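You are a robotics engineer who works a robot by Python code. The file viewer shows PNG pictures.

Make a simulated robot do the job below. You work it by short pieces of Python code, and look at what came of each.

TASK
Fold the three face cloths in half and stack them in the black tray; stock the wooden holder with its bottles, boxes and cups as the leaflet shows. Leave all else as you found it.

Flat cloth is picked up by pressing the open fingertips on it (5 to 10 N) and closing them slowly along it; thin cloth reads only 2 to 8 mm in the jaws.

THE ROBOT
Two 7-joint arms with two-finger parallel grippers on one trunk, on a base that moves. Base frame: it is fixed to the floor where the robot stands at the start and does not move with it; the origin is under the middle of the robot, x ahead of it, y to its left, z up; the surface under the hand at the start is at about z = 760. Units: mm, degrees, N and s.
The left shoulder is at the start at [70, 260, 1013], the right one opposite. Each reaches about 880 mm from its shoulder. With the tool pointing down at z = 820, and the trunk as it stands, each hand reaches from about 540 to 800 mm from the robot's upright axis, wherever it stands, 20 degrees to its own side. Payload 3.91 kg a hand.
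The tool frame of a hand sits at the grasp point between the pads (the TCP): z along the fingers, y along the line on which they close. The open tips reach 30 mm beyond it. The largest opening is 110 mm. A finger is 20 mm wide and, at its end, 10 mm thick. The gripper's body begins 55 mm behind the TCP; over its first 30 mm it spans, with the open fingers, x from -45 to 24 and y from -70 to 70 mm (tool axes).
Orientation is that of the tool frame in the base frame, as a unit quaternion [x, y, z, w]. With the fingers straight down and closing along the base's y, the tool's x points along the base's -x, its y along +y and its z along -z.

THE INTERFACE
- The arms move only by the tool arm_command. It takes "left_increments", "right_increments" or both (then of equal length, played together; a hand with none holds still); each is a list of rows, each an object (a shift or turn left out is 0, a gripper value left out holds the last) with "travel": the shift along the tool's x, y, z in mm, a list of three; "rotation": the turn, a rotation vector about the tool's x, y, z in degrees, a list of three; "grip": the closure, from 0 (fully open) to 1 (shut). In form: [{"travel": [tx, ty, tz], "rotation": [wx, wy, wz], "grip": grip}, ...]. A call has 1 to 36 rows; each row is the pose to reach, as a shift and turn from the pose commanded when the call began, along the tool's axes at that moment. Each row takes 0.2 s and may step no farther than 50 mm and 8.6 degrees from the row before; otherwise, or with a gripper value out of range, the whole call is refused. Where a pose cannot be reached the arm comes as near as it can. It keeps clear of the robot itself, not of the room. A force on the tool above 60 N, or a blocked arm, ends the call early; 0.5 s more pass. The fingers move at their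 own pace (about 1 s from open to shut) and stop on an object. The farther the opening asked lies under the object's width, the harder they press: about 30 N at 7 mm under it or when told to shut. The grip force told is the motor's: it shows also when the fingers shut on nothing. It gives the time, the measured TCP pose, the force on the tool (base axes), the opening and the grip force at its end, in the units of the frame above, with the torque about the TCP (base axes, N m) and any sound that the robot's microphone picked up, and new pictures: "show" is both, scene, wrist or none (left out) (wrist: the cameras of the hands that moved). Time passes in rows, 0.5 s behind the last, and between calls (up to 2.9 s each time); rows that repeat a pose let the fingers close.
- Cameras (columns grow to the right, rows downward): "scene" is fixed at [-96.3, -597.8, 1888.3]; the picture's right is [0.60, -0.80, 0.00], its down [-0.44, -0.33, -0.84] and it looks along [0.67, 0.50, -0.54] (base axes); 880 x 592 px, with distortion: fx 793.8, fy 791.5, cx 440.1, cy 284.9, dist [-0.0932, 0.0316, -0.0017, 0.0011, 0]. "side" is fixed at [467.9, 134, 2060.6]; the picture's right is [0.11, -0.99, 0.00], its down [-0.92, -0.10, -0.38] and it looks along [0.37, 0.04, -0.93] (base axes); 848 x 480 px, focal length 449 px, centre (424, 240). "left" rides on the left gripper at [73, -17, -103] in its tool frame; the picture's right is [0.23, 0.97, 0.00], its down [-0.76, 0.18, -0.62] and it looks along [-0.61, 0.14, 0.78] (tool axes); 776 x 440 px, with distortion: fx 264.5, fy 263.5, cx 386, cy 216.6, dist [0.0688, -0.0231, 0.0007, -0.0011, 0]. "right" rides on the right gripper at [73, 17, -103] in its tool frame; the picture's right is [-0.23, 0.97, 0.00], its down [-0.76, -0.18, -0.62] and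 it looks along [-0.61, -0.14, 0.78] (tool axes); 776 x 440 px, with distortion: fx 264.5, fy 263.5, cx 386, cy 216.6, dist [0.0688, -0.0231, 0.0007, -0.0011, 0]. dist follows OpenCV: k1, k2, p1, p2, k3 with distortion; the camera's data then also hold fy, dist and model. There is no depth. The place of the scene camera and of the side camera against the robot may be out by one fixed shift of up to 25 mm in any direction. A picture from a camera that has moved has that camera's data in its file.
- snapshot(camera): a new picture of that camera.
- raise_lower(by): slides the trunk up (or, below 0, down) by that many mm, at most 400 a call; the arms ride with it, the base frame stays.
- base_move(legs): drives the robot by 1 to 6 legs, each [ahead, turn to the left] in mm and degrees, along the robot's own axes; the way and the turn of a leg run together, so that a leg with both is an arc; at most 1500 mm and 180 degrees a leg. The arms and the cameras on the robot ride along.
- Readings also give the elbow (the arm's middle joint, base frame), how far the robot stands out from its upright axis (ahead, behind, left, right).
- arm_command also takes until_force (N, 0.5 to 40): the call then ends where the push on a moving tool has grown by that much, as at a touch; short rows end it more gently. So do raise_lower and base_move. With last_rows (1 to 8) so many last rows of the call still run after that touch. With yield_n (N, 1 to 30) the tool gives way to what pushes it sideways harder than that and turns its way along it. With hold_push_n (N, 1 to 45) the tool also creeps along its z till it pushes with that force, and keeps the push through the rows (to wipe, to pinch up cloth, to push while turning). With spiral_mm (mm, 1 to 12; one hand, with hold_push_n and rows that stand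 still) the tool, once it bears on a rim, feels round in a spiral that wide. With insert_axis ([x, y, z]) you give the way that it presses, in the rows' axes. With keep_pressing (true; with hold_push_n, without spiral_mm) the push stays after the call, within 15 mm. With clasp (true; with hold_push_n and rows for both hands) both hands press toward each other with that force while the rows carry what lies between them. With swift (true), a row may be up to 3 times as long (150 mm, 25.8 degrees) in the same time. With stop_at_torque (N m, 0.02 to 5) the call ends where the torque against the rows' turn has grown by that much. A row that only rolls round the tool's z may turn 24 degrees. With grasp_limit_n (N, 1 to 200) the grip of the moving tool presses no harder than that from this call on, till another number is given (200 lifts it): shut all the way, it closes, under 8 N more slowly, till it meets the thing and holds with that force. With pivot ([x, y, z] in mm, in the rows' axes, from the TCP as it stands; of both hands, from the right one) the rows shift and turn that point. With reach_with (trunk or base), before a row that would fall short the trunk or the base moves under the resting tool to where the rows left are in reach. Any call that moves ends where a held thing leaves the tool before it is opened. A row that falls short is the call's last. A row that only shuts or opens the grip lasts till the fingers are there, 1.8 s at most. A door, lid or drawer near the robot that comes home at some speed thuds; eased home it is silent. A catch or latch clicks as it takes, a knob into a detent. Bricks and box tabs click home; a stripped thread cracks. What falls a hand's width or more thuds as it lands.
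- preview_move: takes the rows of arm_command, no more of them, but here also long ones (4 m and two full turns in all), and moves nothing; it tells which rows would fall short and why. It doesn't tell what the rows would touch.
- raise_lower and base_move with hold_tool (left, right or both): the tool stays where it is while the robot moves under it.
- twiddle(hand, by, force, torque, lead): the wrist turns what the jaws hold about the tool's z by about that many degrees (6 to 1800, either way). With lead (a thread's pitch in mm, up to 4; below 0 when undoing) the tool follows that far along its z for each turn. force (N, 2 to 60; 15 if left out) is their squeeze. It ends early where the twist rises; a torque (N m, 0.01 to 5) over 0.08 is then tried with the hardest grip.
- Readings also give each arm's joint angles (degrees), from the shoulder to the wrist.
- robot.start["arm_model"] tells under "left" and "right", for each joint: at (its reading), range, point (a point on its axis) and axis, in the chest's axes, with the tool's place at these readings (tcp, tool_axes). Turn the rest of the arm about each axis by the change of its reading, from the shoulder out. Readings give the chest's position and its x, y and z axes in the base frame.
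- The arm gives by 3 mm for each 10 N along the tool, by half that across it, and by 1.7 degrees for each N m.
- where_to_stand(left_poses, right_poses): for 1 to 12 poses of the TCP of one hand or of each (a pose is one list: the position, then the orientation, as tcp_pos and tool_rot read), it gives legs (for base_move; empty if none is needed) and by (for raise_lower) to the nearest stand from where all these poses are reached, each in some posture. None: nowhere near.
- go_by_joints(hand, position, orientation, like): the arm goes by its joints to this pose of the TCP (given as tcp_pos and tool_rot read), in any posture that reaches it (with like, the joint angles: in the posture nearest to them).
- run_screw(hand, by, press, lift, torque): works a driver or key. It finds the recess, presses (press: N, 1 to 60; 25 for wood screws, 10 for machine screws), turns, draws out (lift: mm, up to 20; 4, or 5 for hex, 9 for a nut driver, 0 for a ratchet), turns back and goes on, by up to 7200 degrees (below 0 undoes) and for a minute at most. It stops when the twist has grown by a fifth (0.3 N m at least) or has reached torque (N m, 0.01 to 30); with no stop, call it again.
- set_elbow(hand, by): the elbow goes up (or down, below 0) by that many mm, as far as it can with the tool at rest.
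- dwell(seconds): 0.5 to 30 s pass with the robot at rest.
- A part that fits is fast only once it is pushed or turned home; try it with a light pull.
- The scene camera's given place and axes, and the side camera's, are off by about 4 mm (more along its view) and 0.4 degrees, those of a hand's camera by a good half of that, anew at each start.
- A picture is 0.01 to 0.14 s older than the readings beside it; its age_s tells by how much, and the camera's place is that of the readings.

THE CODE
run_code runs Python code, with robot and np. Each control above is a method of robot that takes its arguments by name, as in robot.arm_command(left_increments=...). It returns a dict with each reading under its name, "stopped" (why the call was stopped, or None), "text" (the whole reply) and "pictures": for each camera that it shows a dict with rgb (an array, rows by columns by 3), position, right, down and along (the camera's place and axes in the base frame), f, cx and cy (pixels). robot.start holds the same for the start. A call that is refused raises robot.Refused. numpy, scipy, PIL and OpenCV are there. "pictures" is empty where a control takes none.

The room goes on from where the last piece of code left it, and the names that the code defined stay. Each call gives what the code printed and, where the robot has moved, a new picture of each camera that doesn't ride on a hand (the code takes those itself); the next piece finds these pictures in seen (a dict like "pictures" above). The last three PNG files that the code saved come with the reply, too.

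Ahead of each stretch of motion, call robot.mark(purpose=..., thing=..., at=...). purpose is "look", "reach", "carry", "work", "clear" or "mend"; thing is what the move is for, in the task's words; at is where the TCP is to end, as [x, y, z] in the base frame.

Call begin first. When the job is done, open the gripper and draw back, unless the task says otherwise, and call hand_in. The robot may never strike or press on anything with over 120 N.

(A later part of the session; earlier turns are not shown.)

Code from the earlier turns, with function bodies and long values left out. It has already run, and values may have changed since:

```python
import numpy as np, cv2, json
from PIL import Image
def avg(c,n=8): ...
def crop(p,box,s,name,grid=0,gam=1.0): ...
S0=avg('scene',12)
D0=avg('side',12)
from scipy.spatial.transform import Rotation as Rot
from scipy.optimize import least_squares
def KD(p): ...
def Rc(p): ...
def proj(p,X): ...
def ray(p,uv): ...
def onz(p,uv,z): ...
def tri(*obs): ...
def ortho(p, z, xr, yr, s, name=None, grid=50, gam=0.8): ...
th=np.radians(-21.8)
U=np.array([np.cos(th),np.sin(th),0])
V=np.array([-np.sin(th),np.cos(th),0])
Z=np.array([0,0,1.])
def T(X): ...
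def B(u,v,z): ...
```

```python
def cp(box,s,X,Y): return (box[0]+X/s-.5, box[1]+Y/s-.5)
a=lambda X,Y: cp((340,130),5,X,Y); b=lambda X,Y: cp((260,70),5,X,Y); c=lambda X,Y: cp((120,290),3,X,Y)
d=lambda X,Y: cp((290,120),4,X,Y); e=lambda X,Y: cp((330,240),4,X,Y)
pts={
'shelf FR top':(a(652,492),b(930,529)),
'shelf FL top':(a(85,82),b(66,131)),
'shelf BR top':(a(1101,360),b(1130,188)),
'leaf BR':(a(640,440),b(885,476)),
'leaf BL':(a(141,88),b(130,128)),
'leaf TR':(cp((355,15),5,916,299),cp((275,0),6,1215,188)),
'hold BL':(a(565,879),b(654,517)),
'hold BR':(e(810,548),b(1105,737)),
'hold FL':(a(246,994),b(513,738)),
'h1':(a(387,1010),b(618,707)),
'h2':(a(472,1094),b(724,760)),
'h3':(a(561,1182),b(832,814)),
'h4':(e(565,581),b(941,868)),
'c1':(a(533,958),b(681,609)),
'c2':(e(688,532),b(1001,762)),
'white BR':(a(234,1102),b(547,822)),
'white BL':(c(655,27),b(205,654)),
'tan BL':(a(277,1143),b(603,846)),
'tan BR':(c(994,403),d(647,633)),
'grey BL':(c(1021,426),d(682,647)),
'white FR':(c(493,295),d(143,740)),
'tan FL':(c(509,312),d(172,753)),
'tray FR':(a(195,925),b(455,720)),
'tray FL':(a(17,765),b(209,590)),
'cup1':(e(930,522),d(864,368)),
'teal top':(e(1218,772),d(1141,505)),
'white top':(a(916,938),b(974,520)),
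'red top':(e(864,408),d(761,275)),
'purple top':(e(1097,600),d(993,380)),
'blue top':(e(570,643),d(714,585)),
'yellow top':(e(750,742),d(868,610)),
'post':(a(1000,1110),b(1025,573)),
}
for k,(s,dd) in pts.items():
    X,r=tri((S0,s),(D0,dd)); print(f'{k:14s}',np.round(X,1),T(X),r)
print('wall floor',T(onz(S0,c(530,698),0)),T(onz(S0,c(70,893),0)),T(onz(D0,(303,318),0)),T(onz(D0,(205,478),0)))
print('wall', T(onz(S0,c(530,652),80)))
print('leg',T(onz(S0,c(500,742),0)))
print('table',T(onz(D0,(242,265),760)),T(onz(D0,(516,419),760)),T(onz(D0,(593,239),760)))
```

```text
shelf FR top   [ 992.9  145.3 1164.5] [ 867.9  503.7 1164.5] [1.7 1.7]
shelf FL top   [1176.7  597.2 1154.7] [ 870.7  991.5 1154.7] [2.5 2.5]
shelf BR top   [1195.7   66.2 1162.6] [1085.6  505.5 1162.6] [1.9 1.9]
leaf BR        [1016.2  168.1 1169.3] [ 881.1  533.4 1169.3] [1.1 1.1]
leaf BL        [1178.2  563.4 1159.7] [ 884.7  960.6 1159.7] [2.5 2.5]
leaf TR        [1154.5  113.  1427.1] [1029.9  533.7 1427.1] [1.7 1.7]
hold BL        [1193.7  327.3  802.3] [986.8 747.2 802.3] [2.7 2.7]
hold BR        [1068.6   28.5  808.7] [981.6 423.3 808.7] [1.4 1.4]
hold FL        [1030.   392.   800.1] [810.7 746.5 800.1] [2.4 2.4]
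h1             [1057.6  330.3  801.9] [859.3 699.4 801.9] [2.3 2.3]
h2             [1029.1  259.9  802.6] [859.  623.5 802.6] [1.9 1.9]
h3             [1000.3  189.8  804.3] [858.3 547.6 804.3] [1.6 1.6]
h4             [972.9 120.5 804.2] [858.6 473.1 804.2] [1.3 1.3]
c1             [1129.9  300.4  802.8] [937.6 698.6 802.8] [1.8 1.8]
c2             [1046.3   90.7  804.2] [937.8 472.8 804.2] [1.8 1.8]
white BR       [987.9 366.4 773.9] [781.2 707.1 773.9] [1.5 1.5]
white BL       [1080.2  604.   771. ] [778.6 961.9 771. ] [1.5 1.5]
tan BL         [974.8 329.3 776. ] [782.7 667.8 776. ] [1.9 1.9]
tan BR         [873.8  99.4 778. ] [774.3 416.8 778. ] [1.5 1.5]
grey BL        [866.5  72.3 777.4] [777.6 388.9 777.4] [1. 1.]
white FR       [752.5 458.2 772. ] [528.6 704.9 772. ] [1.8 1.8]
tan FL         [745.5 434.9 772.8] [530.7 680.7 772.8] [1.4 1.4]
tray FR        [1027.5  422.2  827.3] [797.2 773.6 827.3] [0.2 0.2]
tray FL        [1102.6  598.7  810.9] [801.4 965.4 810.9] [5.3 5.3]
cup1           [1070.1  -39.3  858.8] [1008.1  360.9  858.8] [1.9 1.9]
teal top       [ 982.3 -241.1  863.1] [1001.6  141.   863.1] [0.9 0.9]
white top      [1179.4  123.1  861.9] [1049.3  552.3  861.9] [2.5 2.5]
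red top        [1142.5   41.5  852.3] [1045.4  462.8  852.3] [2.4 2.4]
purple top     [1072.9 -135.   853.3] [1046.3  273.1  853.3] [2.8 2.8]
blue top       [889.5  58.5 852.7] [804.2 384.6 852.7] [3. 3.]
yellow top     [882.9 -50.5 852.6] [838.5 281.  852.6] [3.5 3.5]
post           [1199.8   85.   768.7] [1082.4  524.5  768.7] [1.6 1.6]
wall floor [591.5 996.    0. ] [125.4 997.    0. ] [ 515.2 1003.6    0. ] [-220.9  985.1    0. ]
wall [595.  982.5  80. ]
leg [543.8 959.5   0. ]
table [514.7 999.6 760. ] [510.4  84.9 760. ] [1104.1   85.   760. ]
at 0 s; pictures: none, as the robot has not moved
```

```python
AM=robot.start['arm_model']
ST=dict(robot.start)
def rotm(ax,a):
    x,y,z=ax; c,s=np.cos(a),np.sin(a); C=1-c
    return np.array([[c+x*x*C,x*y*C-z*s,x*z*C+y*s],[y*x*C+z*s,c+y*y*C,y*z*C-x*s],[z*x*C-y*s,z*y*C+x*s,c+z*z*C]])
MD={}
for h in AM:
    m=AM[h]; ax=np.array(m['axis']); ax/=np.linalg.norm(ax,axis=1)[:,None]
    MD[h]=dict(at=np.array(m['at']),pt=np.array(m['point']),ax=ax,tcp=np.array(m['tcp']),R=Rot.from_matrix(np.array(m['tool_axes']).T).as_matrix(),rg=np.array(m['range']))
def fk(h,q,ch):
    m=MD[h]; R=ch[1].copy(); t=np.array(ch[0],float); Ps=[];As=[]
    for i in range(7):
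        p=R@m['pt'][i]+t; a=R@m['ax'][i]; Ps.append(p);As.append(a)
        Q=rotm(a,np.radians(q[i]-m['at'][i])); R=Q@R; t=Q@(t-p)+p
    return np.array(Ps),np.array(As),R@m['tcp']+t,R@m['R']
def chest(r): return (np.array(r['chest position']),np.array(r['chest axes']).T)
for h in MD:
    for q in ([0]*7,[90,0,0,0,0,0,0]):
        Ps,As,tc,R=fk(h,q,(np.zeros(3),np.eye(3))); print(h,q); print(np.round(np.c_[Ps,As],2)); print(tc.round(1),R.round(2))
def overlay(p,r,box,s,name):
    a=crop(p,box,s,name,gam=.6)
    f=lambda X: tuple(int(v) for v in (proj(p,X)-box[:2]+.5)*s)
    for h in MD:
        Ps,As,tc,R=fk(h,r[h+'_joint angles'],chest(r))
        L=list(Ps)+[tc]
        for i in range(7):
            cv2.line(a,f(L[i]),f(L[i+1]),(0,255,0),1); cv2.line(a,f(Ps[i]-50*As[i]),f(Ps[i]+50*As[i]),(255,0,0),1)
        for i in (3,4,5):
            rr=50*p['f']/((Ps[i]-p['position'])@p['along'])*s; cv2.circle(a,f(Ps[i]),int(rr),(0,255,255),1)
        w=r[h+'_gripper_width']/2
        for sx in(-10,10):
            for sy in(-w-10,-w,w,w+10): cv2.circle(a,f(tc+R@[sx,sy,30]),2,(255,255,0),-1)
        cv2.circle(a,f(tc+R@[73,-17 if h=='left' else 17,-103]),3,(255,0,255),-1)
    Image.fromarray(a).save(name)
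overlay(S0,ST,(0,220,340,592),3,'a.png')
overlay(D0,ST,(580,360,780,480),6,'b.png')
r=robot.preview_move(right_increments=[{'travel':[-100,50,0],'rotation':[0,0,0]}]); print(r)
```

```text
left [0, 0, 0, 0, 0, 0, 0]
[[ 6.9800e+01  1.8790e+02  1.0000e-01  0.0000e+00 -1.0000e+00  0.0000e+00]
 [ 6.9800e+01  2.6020e+02  9.0000e-02  1.0000e+00 -0.0000e+00  0.0000e+00]
 [ 6.9770e+01  2.6024e+02 -1.1338e+02 -0.0000e+00  0.0000e+00  1.0000e+00]
 [ 1.0082e+02  2.6020e+02 -3.7835e+02 -0.0000e+00 -1.0000e+00  0.0000e+00]
 [ 6.9890e+01  2.6023e+02 -6.1048e+02  1.0000e+00 -0.0000e+00  0.0000e+00]
 [ 6.9860e+01  2.6015e+02 -6.8800e+02 -0.0000e+00 -1.0000e+00  0.0000e+00]
 [ 6.9840e+01  2.6015e+02 -7.4300e+02 -0.0000e+00  0.0000e+00  1.0000e+00]]
[  69.8  260.1 -878. ] [[-1.  0.  0.]
 [ 0.  1. -0.]
 [-0. -0. -1.]]
left [90, 0, 0, 0, 0, 0, 0]
[[ 6.9800e+01  1.8790e+02  1.0000e-01  0.0000e+00 -1.0000e+00  0.0000e+00]
 [ 6.9810e+01  2.6020e+02  1.0000e-01 -0.0000e+00  0.0000e+00  1.0000e+00]
 [ 1.8327e+02  2.6025e+02  6.0000e-02 -1.0000e+00  0.0000e+00 -0.0000e+00]
 [ 4.4824e+02  2.6024e+02  3.1110e+01 -0.0000e+00 -1.0000e+00  0.0000e+00]
 [ 6.8037e+02  2.6030e+02  1.8000e-01 -0.0000e+00  0.0000e+00  1.0000e+00]
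 [ 7.5790e+02  2.6021e+02  1.6000e-01 -0.0000e+00 -1.0000e+00  0.0000e+00]
 [ 8.1290e+02  2.6022e+02  1.3000e-01 -1.0000e+00  0.0000e+00 -0.0000e+00]]
[9.479e+02 2.602e+02 1.000e-01] [[ 0.  0.  1.]
 [ 0.  1. -0.]
 [-1.  0.  0.]]
right [0, 0, 0, 0, 0, 0, 0]
[[ 6.9800e+01 -1.8770e+02  1.0000e-01  0.0000e+00 -1.0000e+00  0.0000e+00]
 [ 6.9790e+01 -2.6010e+02  1.1000e-01 -1.0000e+00 -0.0000e+00 -0.0000e+00]
 [ 6.9810e+01 -2.6005e+02 -1.1337e+02  0.0000e+00 -0.0000e+00 -1.0000e+00]
 [ 1.0086e+02 -2.6006e+02 -3.7830e+02  0.0000e+00 -1.0000e+00  0.0000e+00]
 [ 6.9900e+01 -2.6008e+02 -6.1034e+02 -1.0000e+00 -0.0000e+00 -0.0000e+00]
 [ 6.9870e+01 -2.6009e+02 -6.8792e+02  0.0000e+00 -1.0000e+00  0.0000e+00]
 [ 6.9900e+01 -2.6009e+02 -7.4292e+02  0.0000e+00 -0.0000e+00 -1.0000e+00]]
[  70.  -260.1 -877.9] [[-1.  0.  0.]
 [ 0.  1. -0.]
 [-0. -0. -1.]]
right [90, 0, 0, 0, 0, 0, 0]
[[ 6.9800e+01 -1.8770e+02  1.0000e-01  0.0000e+00 -1.0000e+00  0.0000e+00]
 [ 6.9790e+01 -2.6010e+02  1.0000e-01  0.0000e+00 -0.0000e+00 -1.0000e+00]
 [ 1.8328e+02 -2.6004e+02  1.2000e-01  1.0000e+00  0.0000e+00  0.0000e+00]
 [ 4.4821e+02 -2.6002e+02  3.1170e+01  0.0000e+00 -1.0000e+00  0.0000e+00]
 [ 6.8025e+02 -2.6002e+02  2.1000e-01  0.0000e+00 -0.0000e+00 -1.0000e+00]
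 [ 7.5783e+02 -2.6002e+02  1.7000e-01 -0.0000e+00 -1.0000e+00  0.0000e+00]
 [ 8.1283e+02 -2.6002e+02  2.1000e-01  1.0000e+00 -0.0000e+00  0.0000e+00]]
[ 9.478e+02 -2.600e+02  3.000e-01] [[ 0.  0.  1.]
 [-0.  1. -0.]
 [-1. -0.  0.]]
{'stopped': None, 'text': 'every row is in reach', 'every row is in reach': '', 'pictures': {}}
at 0 s; pictures: scene, side, a.png, b.png
```

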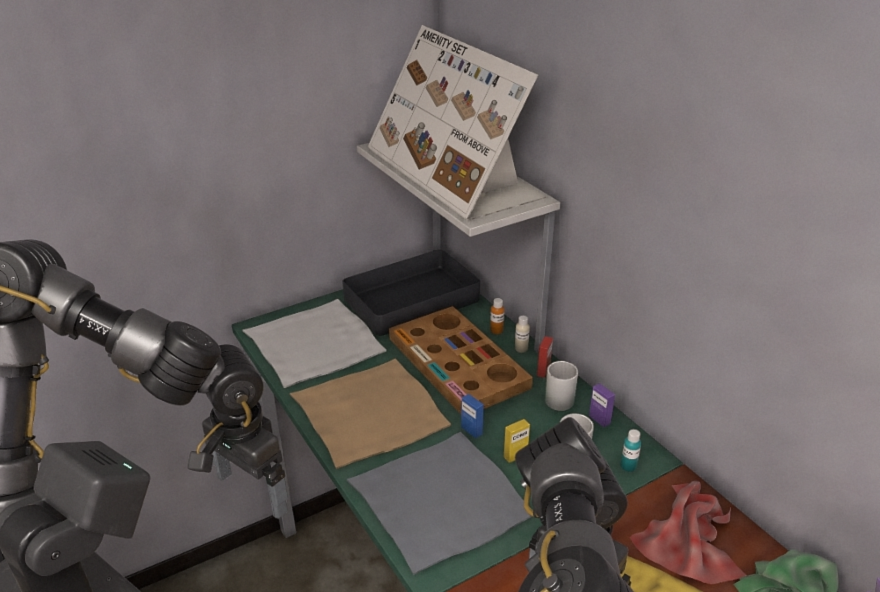

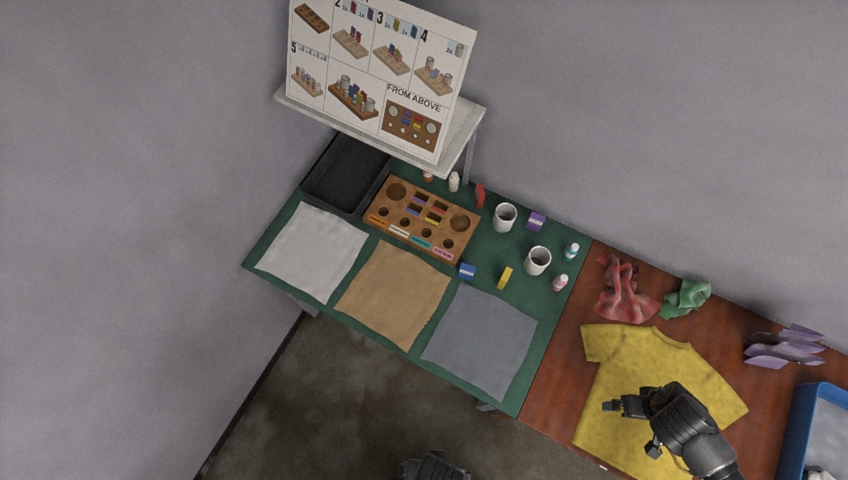

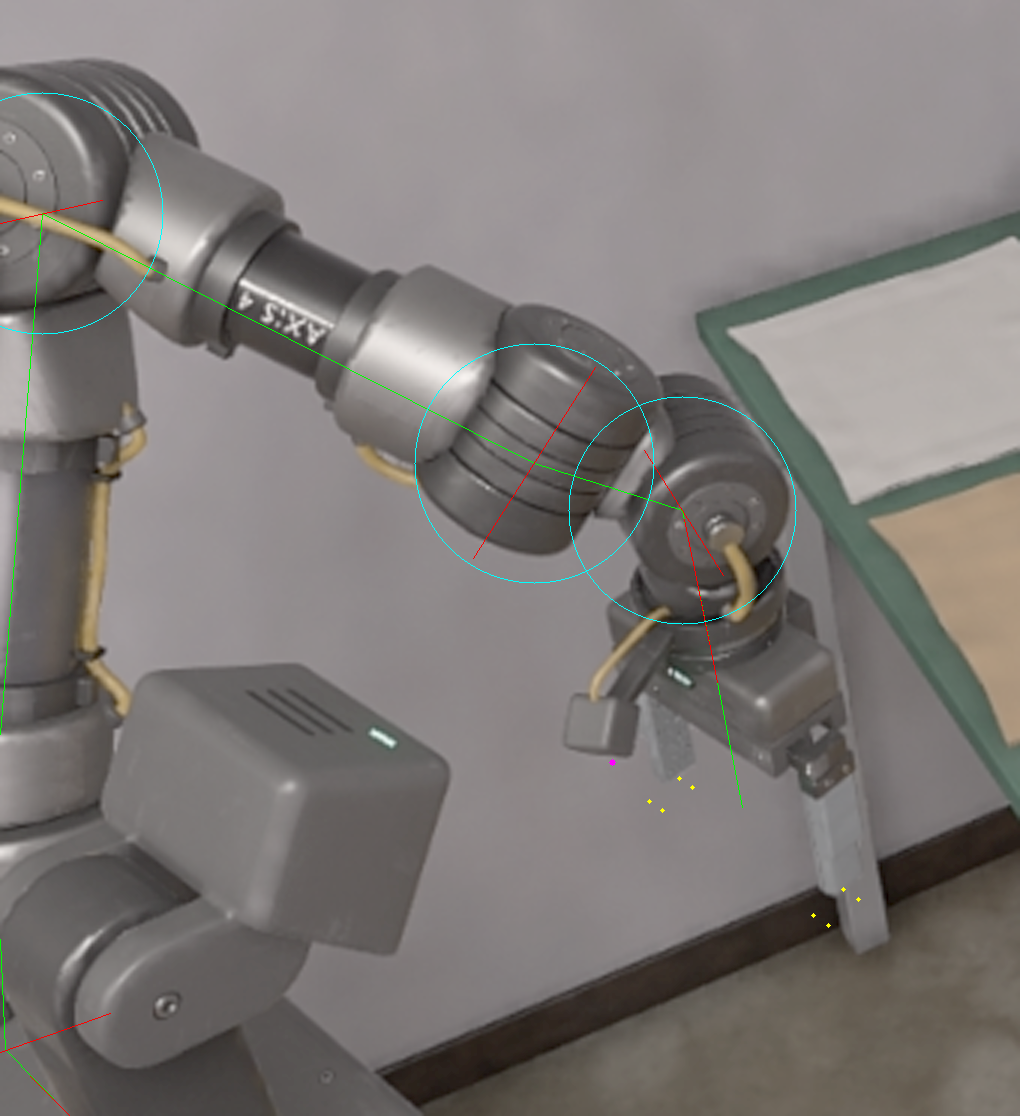

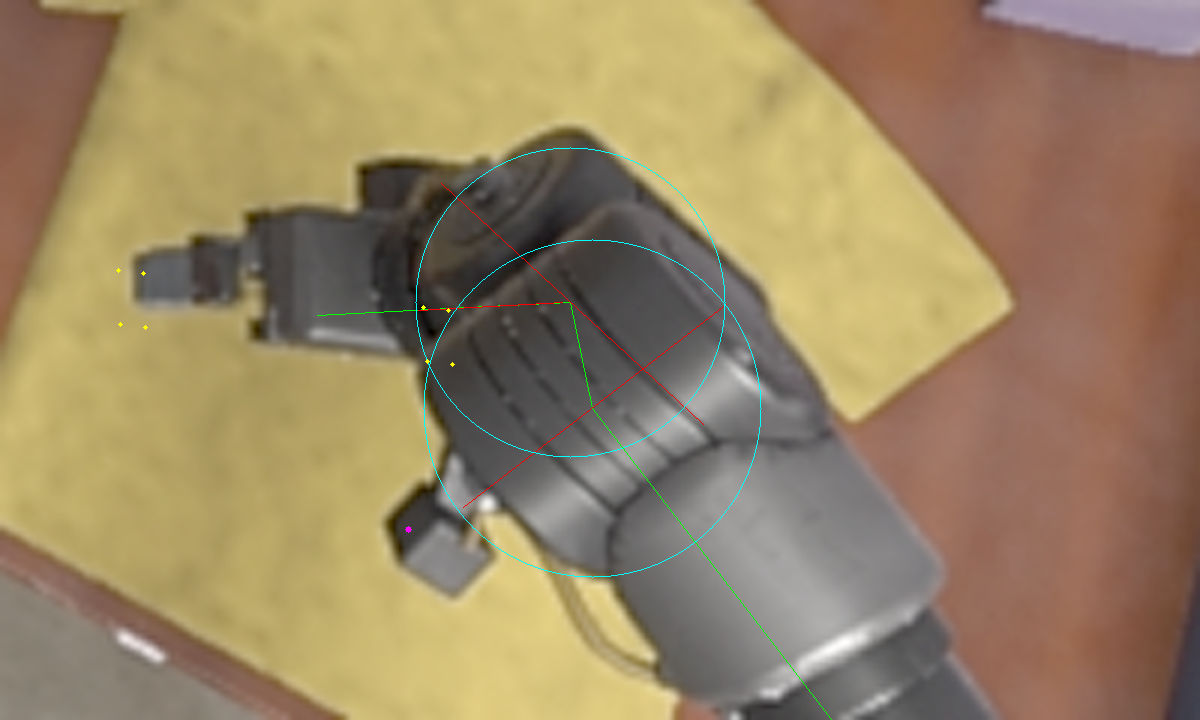

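```python
R0=avg('right',6); L0=avg('left',6)
crop(R0,(380,0,776,380),3,'a.png',20)
crop(L0,(0,0,520,340),2.5,'b.png',20)
crop(D0,(400,230,780,480),3.5,'c.png',20)
```

```text
at 0 s; pictures: a.png, b.png, c.png
```

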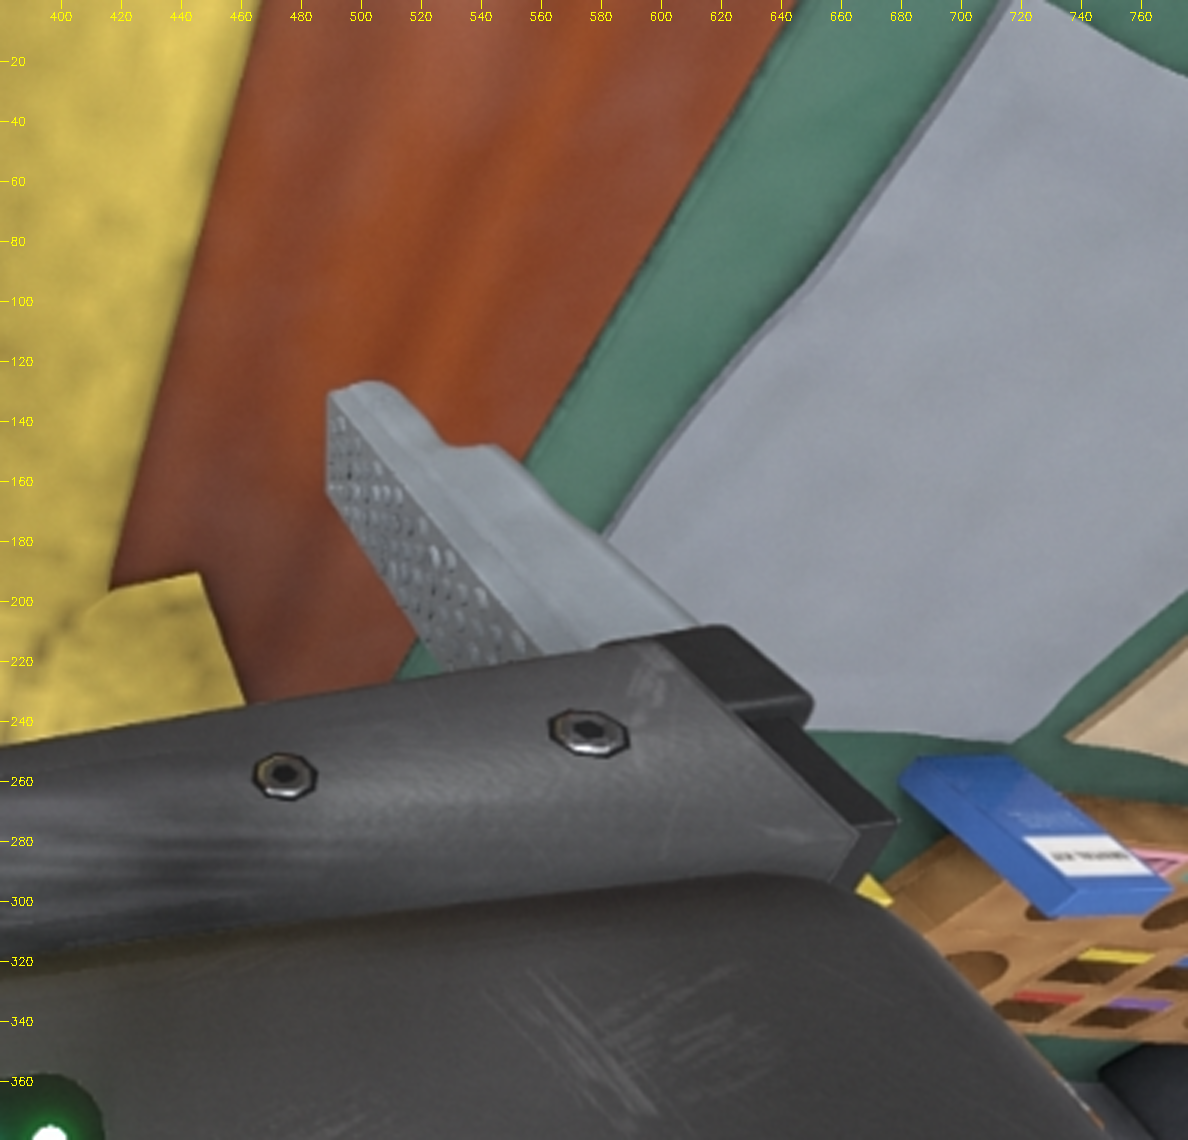

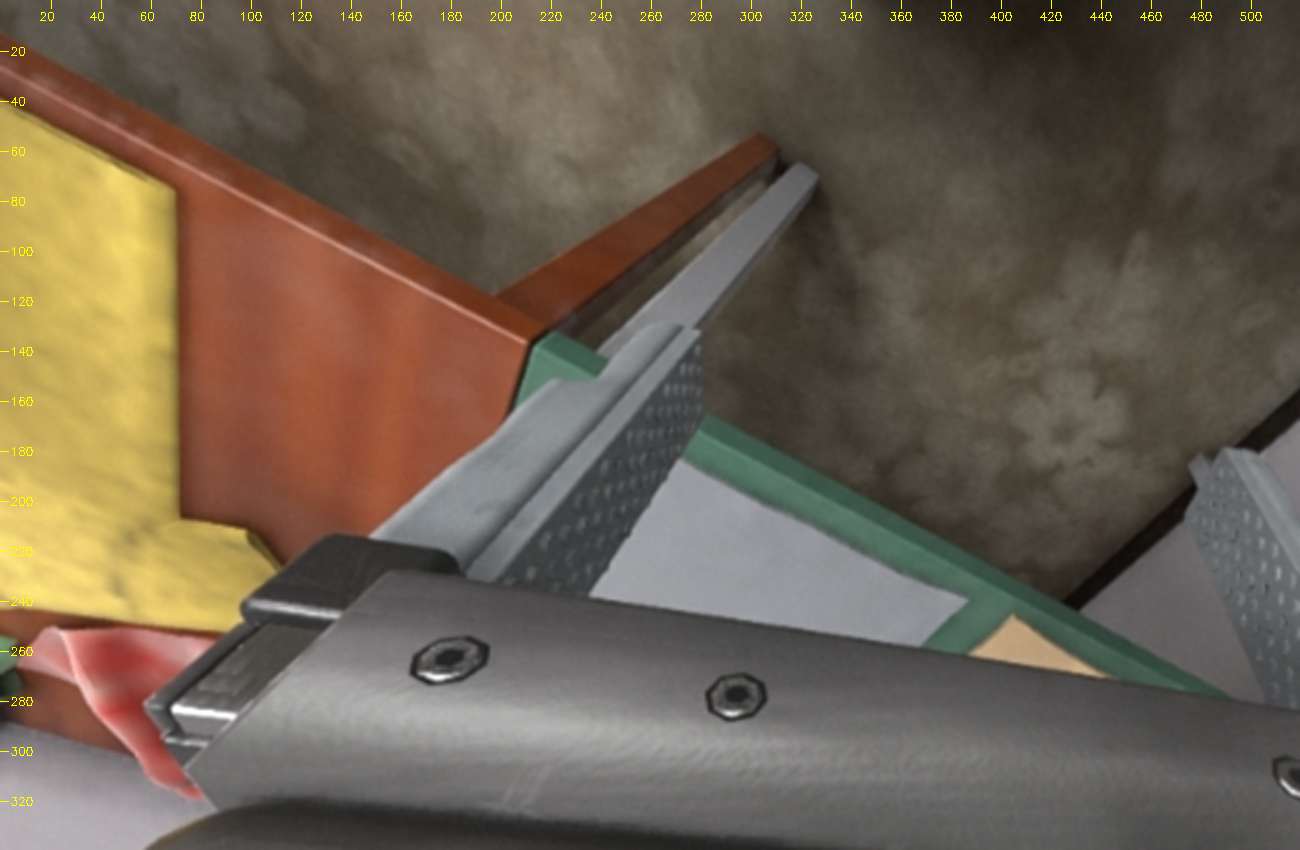

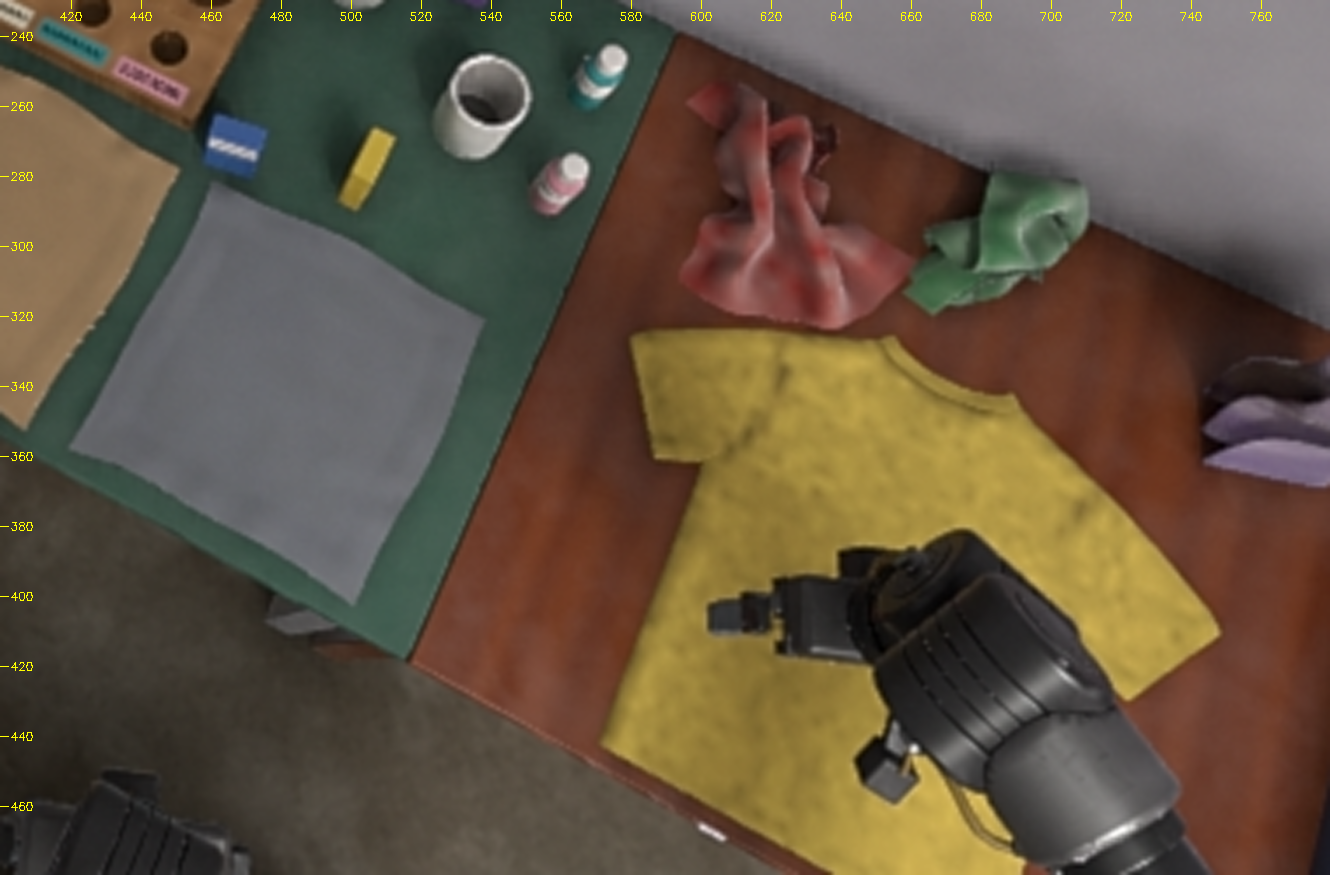

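```python
for p,n in((S0,'scene'),(D0,'side'),(L0,'left'),(R0,'right')): p['name']=n
CAL={n:np.zeros(6) for n in('scene','side','left','right')}; CAL['shift']=np.zeros(3)
def fix(p,cal=None):
    cal=cal or CAL; n=p['name']; x=cal[n]
    R=Rc(p); u_,s_,vt=np.linalg.svd(R); R=u_@vt
    q=dict(p); q['position']=np.array(p['position'])+x[:3]@R+(cal['shift'] if n in('scene','side') else 0)
    R2=Rot.from_rotvec(np.radians(x[3:])).as_matrix().T@R
    q['right'],q['down'],q['along']=R2; return q
OBS={}; KNOWN={}; ONT={}
for k,(s,dd) in pts.items():
    if k in('tray FR','tray FL','post','red top','purple top','blue top','yellow top','teal top','white top','cup1'): continue
    OBS[k]=[(S0,s,.6),(D0,dd,.5)]
ra=lambda X,Y: cp((380,0),3,X,Y); lb=lambda X,Y: cp((0,0),2.5,X,Y); dc=lambda X,Y: cp((400,230),3.5,X,Y)
OBS['grey BL'].append((R0,ra(1016,742),1.))
OBS['tan BR'].append((R0,ra(1064,739),1.))
OBS['grey FL']=[(S0,c(680,568),.6),(D0,dc(70,448),.5),(L0,lb(970,600),1.)]
OBS['tan FR']=[(S0,c(650,536),.6),(D0,dc(25,431),.5),(L0,lb(1013,615),1.)]
OBS['grey FR']=[(S0,c(882,852),.6),(D0,dc(355,605),.5)]
OBS['sleeve']=[(D0,dc(654,459),.6),(R0,ra(198,573),1.),(L0,lb(246,531),1.)]
OBS['armpit']=[(D0,dc(702,463),.6),(R0,ra(108,591),1.),(L0,lb(180,517),1.)]
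OBS['hem']=[(D0,dc(601,745),.6),(L0,lb(176,191),1.)]
OBS['tabcorner']=[(D0,dc(412,660),.8),(L0,lb(530,343),1.)]
OBS['sleeve2']=[(D0,dc(1127,700),.6),(R0,(117,149),1.5)]
OBS['sleeve3']=[(D0,dc(1221,632),.6),(R0,(103,202),1.5)]
for k in('grey BL','tan BR','grey FL','tan FR','grey FR','white BR','white BL','tan BL','white FR','tan FL'): ONT[k]=2.5
ONT['tabcorner']=0
def bundle(verbose=True):
    global CAL,ZT,XP
    names=list(OBS); cams=['scene','side','left','right']
    X0=[tri(*[(fix(p),uv) for p,uv,s in OBS[k]])[0] if k not in KNOWN else KNOWN[k][0] for k in names]
    def unpack(x):
        cal={n:x[6*i:6*i+6] for i,n in enumerate(cams)}; cal['shift']=x[24:27]; return cal,x[27],x[28:].reshape(-1,3)
    def res(x,det=False):
        cal,zt,X=unpack(x); r=[]; cache={}; D={}
        for k,Xk in zip(names,X):
            for p,uv,s in OBS[k]:
                if id(p) not in cache: cache[id(p)]=fix(p,cal)
                e_=proj(cache[id(p)],Xk)-uv; r+=list(e_/s); D.setdefault(k,[]).append((p['name'],np.round(e_,1).tolist()))
            if k in ONT: r.append((Xk[2]-zt-ONT[k])/1.0)
            if k in KNOWN: r+=list((Xk-KNOWN[k][0])/KNOWN[k][1])
        for n in('scene','side'): r+=list(cal[n]/[2.5,2.5,4,.25,.25,.25])
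        for n in('left','right'): r+=list(cal[n]/[1.4,1.4,2,.15,.15,.15])
        r+=list(cal['shift']/14); r.append((zt-ZT0[0])/ZT0[1])
        return D if det else np.array(r)
    x0=np.r_[np.concatenate([CAL[n] for n in cams]),CAL['shift'],760,np.ravel(X0)]
    s=least_squares(res,x0,loss='soft_l1',f_scale=2,x_scale='jac')
    CAL,ZT,X=unpack(s.x); XP=dict(zip(names,X))
    print({k:np.round(v,2).tolist() for k,v in CAL.items()},'ZT',round(ZT,1),'cost',round(s.cost,1))
    if verbose:
        D=res(s.x,True)
        for k in names: print(f'{k:13s}',T(XP[k]),D[k])
ZT0=(760,5)
bundle()
```

```text
{'scene': [-0.26, 0.85, -0.71, 0.12, 0.04, 0.14], 'side': [-0.12, -0.44, 0.1, -0.03, -0.1, -0.06], 'left': [0.03, -0.33, 1.55, 0.05, 0.08, -0.08], 'right': [-0.08, 0.48, -1.52, -0.04, 0.0, 0.09], 'shift': [-9.87, -1.25, -15.1]} ZT 760.6 cost 9.1
shelf FR top  [ 859.5  500.  1150.3] [('scene', [0.0, -0.0]), ('side', [-0.0, 0.0])]
shelf FL top  [ 861.2  985.6 1143. ] [('scene', [0.1, -0.0]), ('side', [-0.0, 0.0])]
shelf BR top  [1078.1  502.4 1147.4] [('scene', [-0.0, 0.0]), ('side', [0.0, -0.0])]
leaf BR       [ 872.6  529.7 1155.2] [('scene', [-0.3, 0.1]), ('side', [0.2, -0.2])]
leaf BL       [ 875.2  955.1 1147.7] [('scene', [0.1, -0.0]), ('side', [-0.0, 0.0])]
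leaf TR       [1022.7  530.3 1412.1] [('scene', [-0.1, 0.1]), ('side', [0.1, -0.1])]
hold BL       [977.6 743.5 789.3] [('scene', [0.2, -0.1]), ('side', [-0.1, 0.1])]
hold BR       [973.1 420.2 794. ] [('scene', [-0.1, 0.0]), ('side', [0.1, -0.1])]
hold FL       [801.2 742.2 788. ] [('scene', [0.2, -0.1]), ('side', [-0.1, 0.1])]
h1            [849.9 695.4 789.3] [('scene', [0.1, -0.0]), ('side', [-0.1, 0.1])]
h2            [849.9 619.8 789.6] [('scene', [0.0, -0.0]), ('side', [-0.0, 0.0])]
h3            [849.2 544.1 790.8] [('scene', [0.0, -0.0]), ('side', [-0.0, 0.0])]
h4            [849.7 469.8 790.3] [('scene', [-0.1, 0.0]), ('side', [0.1, -0.1])]
c1            [928.4 694.8 789.7] [('scene', [-0.0, 0.0]), ('side', [0.0, -0.0])]
c2            [929.1 469.6 790. ] [('scene', [0.1, -0.0]), ('side', [-0.1, 0.1])]
white BR      [771.4 702.1 763. ] [('scene', [-0.1, -0.1]), ('side', [0.2, 0.0])]
white BL      [767.9 954.4 763. ] [('scene', [-0.3, -0.3]), ('side', [0.3, -0.0])]
tan BL        [773.6 664.  763.2] [('scene', [0.1, 0.0]), ('side', [-0.1, 0.0])]
tan BR        [766.  413.6 762.6] [('scene', [0.3, 0.4]), ('side', [-0.0, 0.0]), ('right', [0.8, 0.9])]
grey BL       [768.6 386.  763.7] [('scene', [-0.3, -0.1]), ('side', [-0.1, -0.1]), ('right', [-0.7, -0.4])]
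white FR      [518.9 699.  762.9] [('scene', [0.1, -0.3]), ('side', [0.0, 0.2])]
tan FL        [521.2 675.2 763. ] [('scene', [-0.0, -0.2]), ('side', [0.1, 0.1])]
grey FL       [517.2 387.3 763.7] [('scene', [0.3, 0.3]), ('side', [-0.5, -0.2]), ('left', [-0.2, -0.9])]
tan FR        [512.7 423.7 763.2] [('scene', [-0.2, -0.0]), ('side', [0.1, -0.2]), ('left', [-0.1, -0.4])]
grey FR       [518.4 137.4 763.3] [('scene', [-0.0, 0.2]), ('side', [-0.0, -0.1])]
sleeve        [728.9 -26.  766.9] [('side', [0.3, 0.2]), ('right', [0.2, 0.3]), ('left', [0.4, -0.2])]
armpit        [744.6 -61.1 764. ] [('side', [0.3, 0.3]), ('right', [-0.1, -0.1]), ('left', [0.4, 0.6])]
hem           [516.1 -64.5 762.8] [('side', [-0.1, -0.2]), ('left', [-0.1, -0.2])]
tabcorner     [501.8  82.7 760.4] [('side', [-0.3, 0.4]), ('left', [-0.3, 0.5])]
sleeve2       [ 733.6 -402.2  760.3] [('side', [-0.0, -0.2]), ('right', [-0.3, -0.3])]
sleeve3       [ 815.9 -454.4  758.2] [('side', [-0.0, -0.1]), ('right', [-0.2, -0.2])]
at 0 s; pictures: none, as the robot has not moved
```

```python
def orthoT(p,z,ur,vr,s,name=None,grid=50,gam=.8,marks=[],lines=True):
    p=fix(p)
    us=ur[1]-(np.arange(int((ur[1]-ur[0])*s))+.5)/s; vs=vr[1]-(np.arange(int((vr[1]-vr[0])*s))+.5)/s
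    Vv,Uu=np.meshgrid(vs,us); X=Uu[...,None]*U+Vv[...,None]*V+z*Z
    uv=proj(p,X).astype(np.float32)
    a=cv2.remap(p['rgb'],uv[...,0],uv[...,1],cv2.INTER_CUBIC)
    a=np.ascontiguousarray((255*(a/255.)**gam).astype(np.uint8))
    if grid:
        o=a.copy(); gx=range(int(np.ceil(ur[0]/grid))*grid,int(ur[1]),grid); gy=range(int(np.ceil(vr[0]/grid))*grid,int(vr[1]),grid)
        for x in gx: r=int((ur[1]-x)*s); cv2.line(o,(0,r),(a.shape[1] if lines else 40,r),(0,255,255),1)
        for y in gy: c_=int((vr[1]-y)*s); cv2.line(o,(c_,0),(c_,a.shape[0] if lines else 25),(0,255,255),1)
        a=cv2.addWeighted(a,.75,o,.25,0)
        for x in gx: cv2.putText(a,str(x),(2,int((ur[1]-x)*s)-2),0,.4,(255,255,0),1)
        for y in gy: cv2.putText(a,str(y),(int((vr[1]-y)*s)+2,12),0,.4,(255,255,0),1)
    for m in marks:
        c_=(int((vr[1]-m[1])*s),int((ur[1]-m[0])*s))
        cv2.drawMarker(a,c_,(255,0,0),cv2.MARKER_CROSS,8,1)
        if len(m)>2: cv2.circle(a,c_,int(m[2]*s),(255,0,0),1)
    if name: Image.fromarray(a).save(name)
    return a
orthoT(D0,762,(470,1130),(50,1030),1.4,'a.png')
A=[orthoT(p,z,(740,1130),(720,1030),1.5,gam=.5) for z in(815,760) for p in(S0,D0)]
Image.fromarray(np.vstack([np.hstack(A[:2]),np.hstack(A[2:])])).save('b.png')
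S=fix(S0);D=fix(D0)
print('wall floor',T(onz(S,c(530,698),0)),T(onz(S,c(70,893),0)),T(onz(D,(303,318),0)),T(onz(D,(205,478),0)))
print('legs',T(onz(S,c(500,742),0)),T(onz(fix(L0),lb(800,163),0)),T(onz(fix(L0),lb(760,133),0)))
print('table',T(onz(S,c(336,103),760)),T(onz(D,(593,239),760)))
print('shelf under',T(onz(S,a(652,533),1134)),T(onz(S,a(652,533),1130)))
```

```text
wall floor [581.6 984.6   0. ] [118.3 986.6   0. ] [502.9 996.    0. ] [-228.3  976.7    0. ]
legs [534.1 948.3   0. ] [530.3  98.6   0. ] [530.   36.9   0. ]
table [501.4 991.7 760. ] [1086.1   85.3  760. ]
shelf under [ 858.2  497.6 1134. ] [ 862.2  503.5 1130. ]
at 0 s; pictures: a.png, b.png
```

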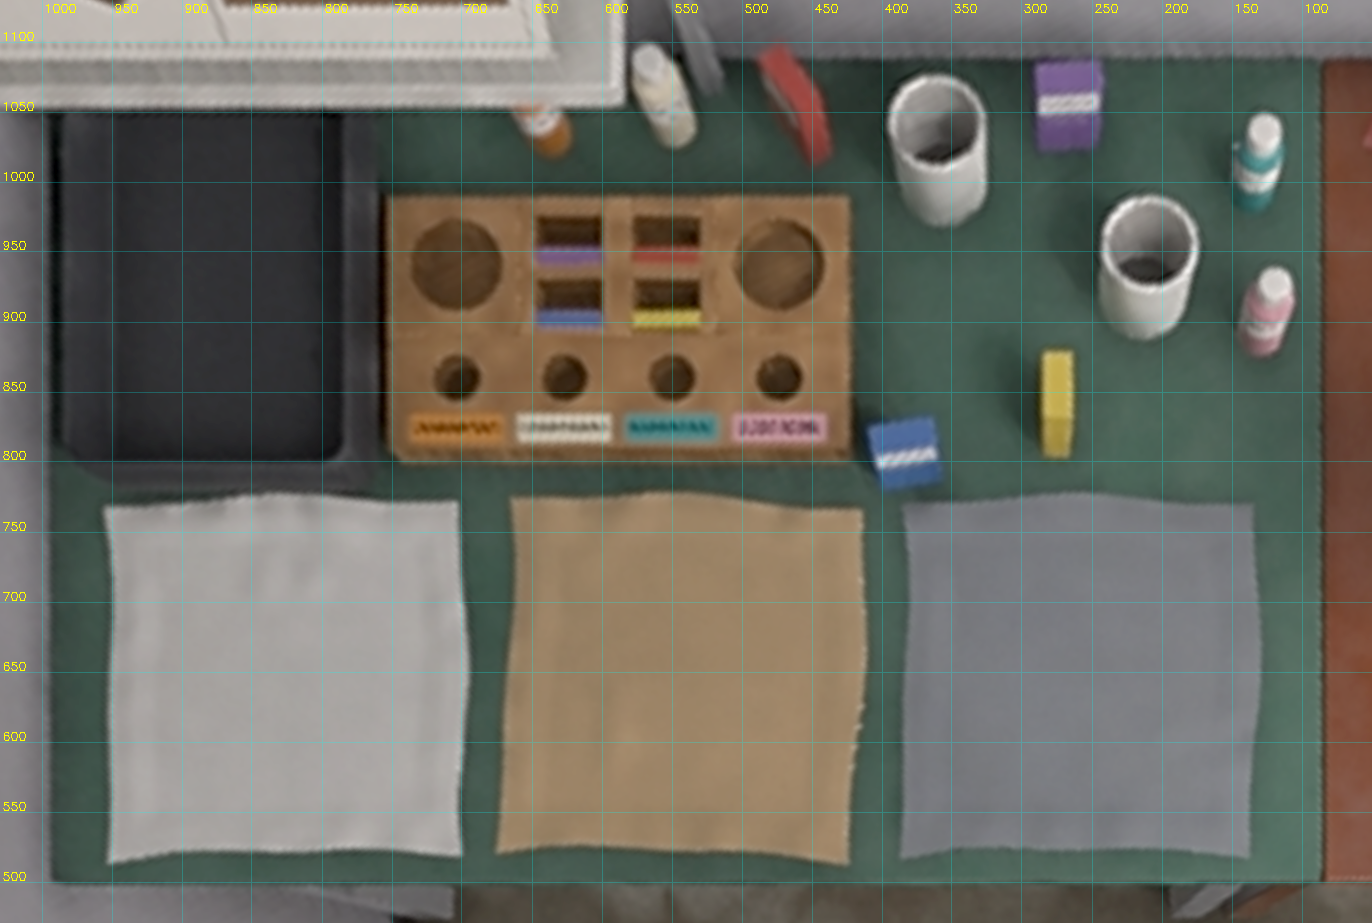

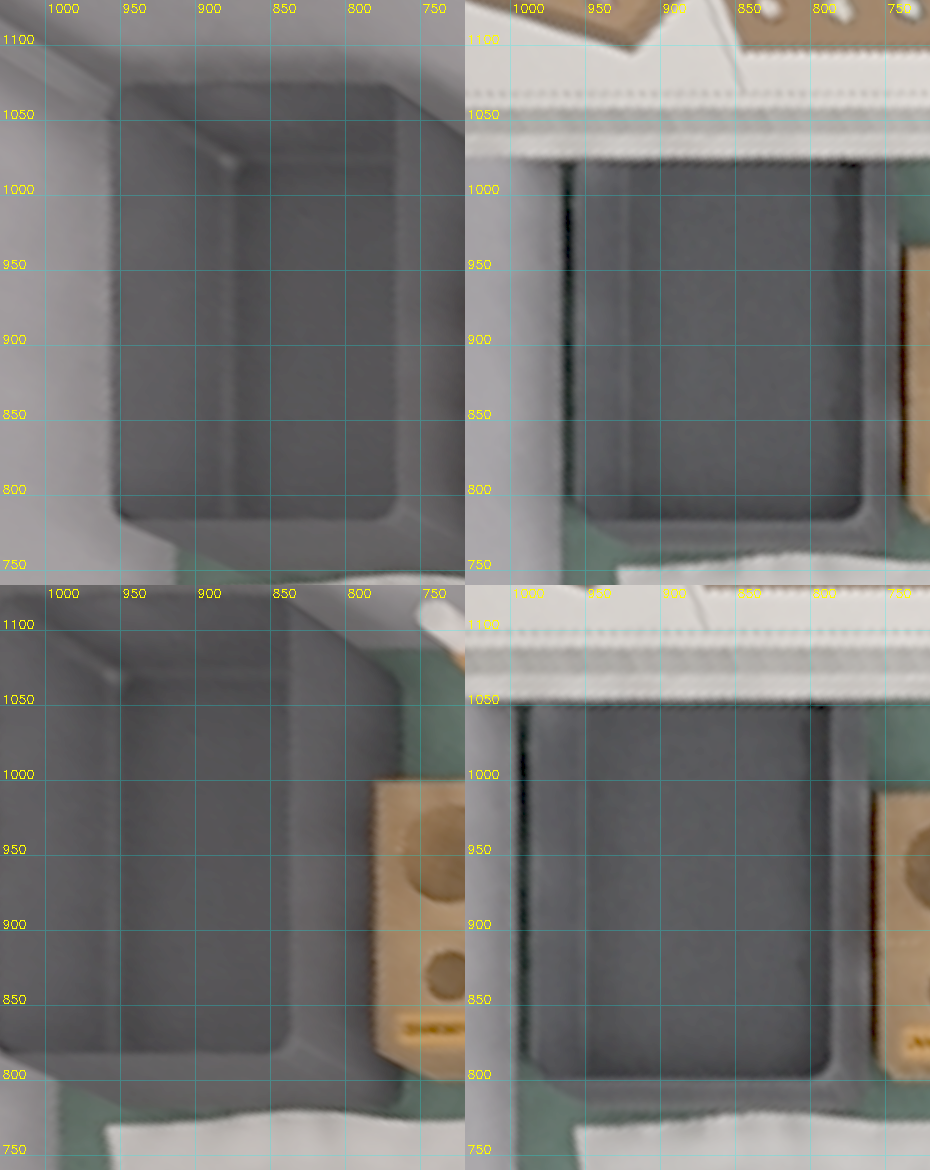

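```python
import time
RT=np.array([U,V,Z]).T   # table->base
R_DOWN=RT@np.diag([-1.,1,-1])
def ori(yaw=0,fwd=0,left=0):
    # tool down, closing along v turned by yaw; then leaned so that it points forward (+u) / left (+v) by these angles
    lean=Rot.from_rotvec(np.radians([left,-fwd,0])).as_matrix()
    return RT@lean@rotm([0,0,1],np.radians(yaw))@np.diag([-1.,1,-1])
def stand(u,v,phi,z): return (B(u,v,z),RT@rotm([0,0,1],np.radians(phi)))
def ik(h,p,R,ch,q0,elbow=None,it=60,wE=0.0):
    q=np.array(q0,float); rg=MD[h]['rg']
    for i in range(it):
        Ps,As,tc,Rt=fk(h,q,ch)
        e=np.r_[p-tc,200*Rot.from_matrix(R@Rt.T).as_rotvec()]
        if np.abs(e).max()<.05: break
        J=np.vstack([np.cross(As,tc-Ps).T,200*As.T])
        lock=np.zeros(7,bool)
        for k in range(2):
            Jl=J*(~lock); dq=np.degrees(Jl.T@np.linalg.solve(Jl@Jl.T+100*np.eye(6),e))
            nl=((q<=rg[:,0]+1e-6)&(dq<0))|((q>=rg[:,1]-1e-6)&(dq>0))
            if not nl.any(): break
            lock|=nl
        m=np.abs(dq).max()
        if m>15: dq*=15/m
        q=np.clip(q+dq,rg[:,0],rg[:,1])
    return q,np.abs(e).max()
def family(h,p,R,ch,q0,step=6,n=60):
    # walk the self-motion both ways
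    q,e=ik(h,p,R,ch,q0)
    if e>.5: return []
    out=[q]; rg=MD[h]['rg']
    for sg in(1,-1):
        qq=q.copy(); prev=None
        for i in range(n):
            Ps,As,tc,Rt=fk(h,qq,ch); J=np.vstack([np.cross(As,tc-Ps).T,200*As.T])
            nv=np.linalg.svd(J)[2][-1]
            nv=nv*sg*(1 if nv[np.argmax(abs(nv))]>0 else -1) if prev is None else nv*np.sign(nv@prev)
            prev=nv; q2=qq+step*nv
            if (q2<rg[:,0]).any() or (q2>rg[:,1]).any(): break
            qq,e=ik(h,p,R,ch,q2,it=8)
            if e>.5: break
            out.append(qq) if sg>0 else out.insert(0,qq)
    return out
def hand_spheres(h,tc,R,w=110):
    s=-1 if h=='left' else 1; L=[]
    for sy in(-1,1):
        for z in(25,10): 
            for x in(-5,5): L.append((x,sy*(w/2+5),z,5))
        for z in(-10,-30,-48): L.append((0,sy*(w/2+9),z,11))
        for x in(-15,15):
            for z in(-65,-85,-105): L.append((x,sy*50,z,11))
        L.append((0,sy*max(50,w/2+15),-66,12))
    for y in(-25,0,25):
        for x in(-15,15):
            for z in (-65,-100): L.append((x,y,z,11))
    L+=[(-32,0,-68,13),(-32,0,-100,13),(0,0,-130,40),(82,s*19,-114,22),(50,s*10,-125,14)]
    L=np.array(L,float); return np.c_[L[:,:3]@R.T+tc,L[:,3]]
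def arm_spheres(h,q,ch,w=110):
    Ps,As,tc,R=fk(h,q,ch); L=[]
    for t in np.linspace(0,1,6): L.append(np.r_[Ps[1]+(Ps[3]-Ps[1])*t,55])
    for t in(-22,22): L.append(np.r_[Ps[3]+As[3]*t,56])
    for t in np.linspace(.2,.85,4): L.append(np.r_[Ps[3]+(Ps[4]-Ps[3])*t,45])
    for i in(4,5):
        for t in(-18,18): L.append(np.r_[Ps[i]+As[i]*t,43])
    return np.vstack([L,hand_spheres(h,tc,R,w)])
BOX={'shelf':([858,497,1129],[1090,992,1152]),'leaf':([870,525,1150],[1090,960,1420]),'wallL':([-2000,990,0],[2000,2000,3000]),'wallB':([1088,-2000,0],[2000,2000,3000]),
     'post':([1060,508,760],[1085,532,1130]),'post2':([1060,958,760],[1085,985,1130]),'table':([501,-1000,730],[1090,992,760])}
def clear(Sp,boxes=None,skip=('table',)):
    Q=Sp[:,:3]@RT; out={}
    for k,(lo,hi) in (boxes or BOX).items():
        if k in skip: continue
        d_=np.maximum(np.array(lo)-Q,Q-np.array(hi)); dist=np.linalg.norm(np.maximum(d_,0),axis=1)+np.minimum(d_.max(1),0)-Sp[:,3]
        out[k]=round(float(dist.min()),0)
    return out
def mind(A,Bb): return float((np.linalg.norm(A[:,None,:3]-Bb[None,:,:3],axis=2)-A[:,None,3]-Bb[None,:,3]).min())
def margin(h,q): rg=MD[h]['rg']; return float(np.minimum(q-rg[:,0],rg[:,1]-q).min())
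def tipP(u,v,z,R): return B(u,v,z)-30*R[:,2]
def pose7(p,R): return list(map(float,p))+list(map(float,Rot.from_matrix(R).as_quat()))
key={'left':[(555,826,762,ori()),(830,930,925,ori(0,15,30)),(830,825,775,ori(0,5,12))],
     'right':[(738,826,762,ori()),(1020,930,925,ori(0,15,52)),(1020,825,775,ori(0,10,15))]}
r=robot.where_to_stand(left_poses=[pose7(tipP(*k),k[3]) for k in key['left']],right_poses=[pose7(tipP(*k),k[3]) for k in key['right']]); print(r)
t=time.time()
for st in[(280,600,30,1013),(300,560,35,1013),(260,600,40,950),(280,600,30,1150)]:
    ch=stand(*st); print(st)
    for h in key:
        for k in key[h]:
            F=family(h,tipP(*k),k[3],ch,MD[h]['at'])
            if not F: print('  ',h,k[:3],'none'); continue
            sc=[(min(clear(arm_spheres(h,q,ch,10)).values()),margin(h,q)) for q in F]
            i=int(np.argmax([min(a_,2*b_) for a_,b_ in sc])); print('  ',h,k[:3],len(F),np.round(sc[i]),F[i].round(),T(fk(h,F[i],ch)[0][3]))
print(time.time()-t)
```

```text
{'stopped': None, 'text': 'legs: [[0.0, 29.7], [604.7, 0.0], [0.0, -14.7]]\nby: 0.0', 'legs': [[0.0, 29.7], [604.7, 0.0], [0.0, -14.7]], 'by': 0.0, 'pictures': {}}
(280, 600, 30, 1013)
   left (555, 826, 762) none
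   left (830, 930, 925) none
   left (830, 825, 775) none
   right (738, 826, 762) none
   right (1020, 930, 925) 50 [28. 14.] [ 72.  -9.  28.  51. -67. -77.  89.] [764.4 633.  924.3]
   right (1020, 825, 775) 61 [40. 15.] [  69.   -4.   18.   42.  -68. -100.   91.] [776.3 607.2 905.5]
(300, 560, 35, 1013)
   left (555, 826, 762) none
   left (830, 930, 925) none
   left (830, 825, 775) none
   right (738, 826, 762) none
   right (1020, 930, 925) 61 [27. 14.] [ 70.  -9.  29.  57. -70. -79.  95.] [778.9 631.3 912.2]
   right (1020, 825, 775) 13 [16.  6.] [ 93.  14. -86.  44. -78.  -4. 154.] [ 848.8  549.4 1035.6]
(260, 600, 40, 950)
   left (555, 826, 762) none
   left (830, 930, 925) none
   left (830, 825, 775) none
   right (738, 826, 762) none
   right (1020, 930, 925) 20 [2. 0.] [ 83.  21. -16.  53. -84. -37. 135.] [836.4 577.5 935.4]
   right (1020, 825, 775) 10 [19. 11.] [ 106.   27. -106.   55.  -73.   13.  161.] [ 833.2  554.2 1039.9]
(280, 600, 30, 1150)
   left (555, 826, 762) none
   left (830, 930, 925) none
   left (830, 825, 775) none
   right (738, 826, 762) none
   right (1020, 930, 925) 45 [31. 16.] [ 58.  -7.  19.  53. -56. -63.  79.] [743.7 606.4 974.6]
   right (1020, 825, 775) 62 [40. 20.] [ 68.   6. -27.  26. -64. -53. 104.] [ 795.   570.6 1036.3]
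0.8345308303833008
at 0 s; pictures: scene, side
```

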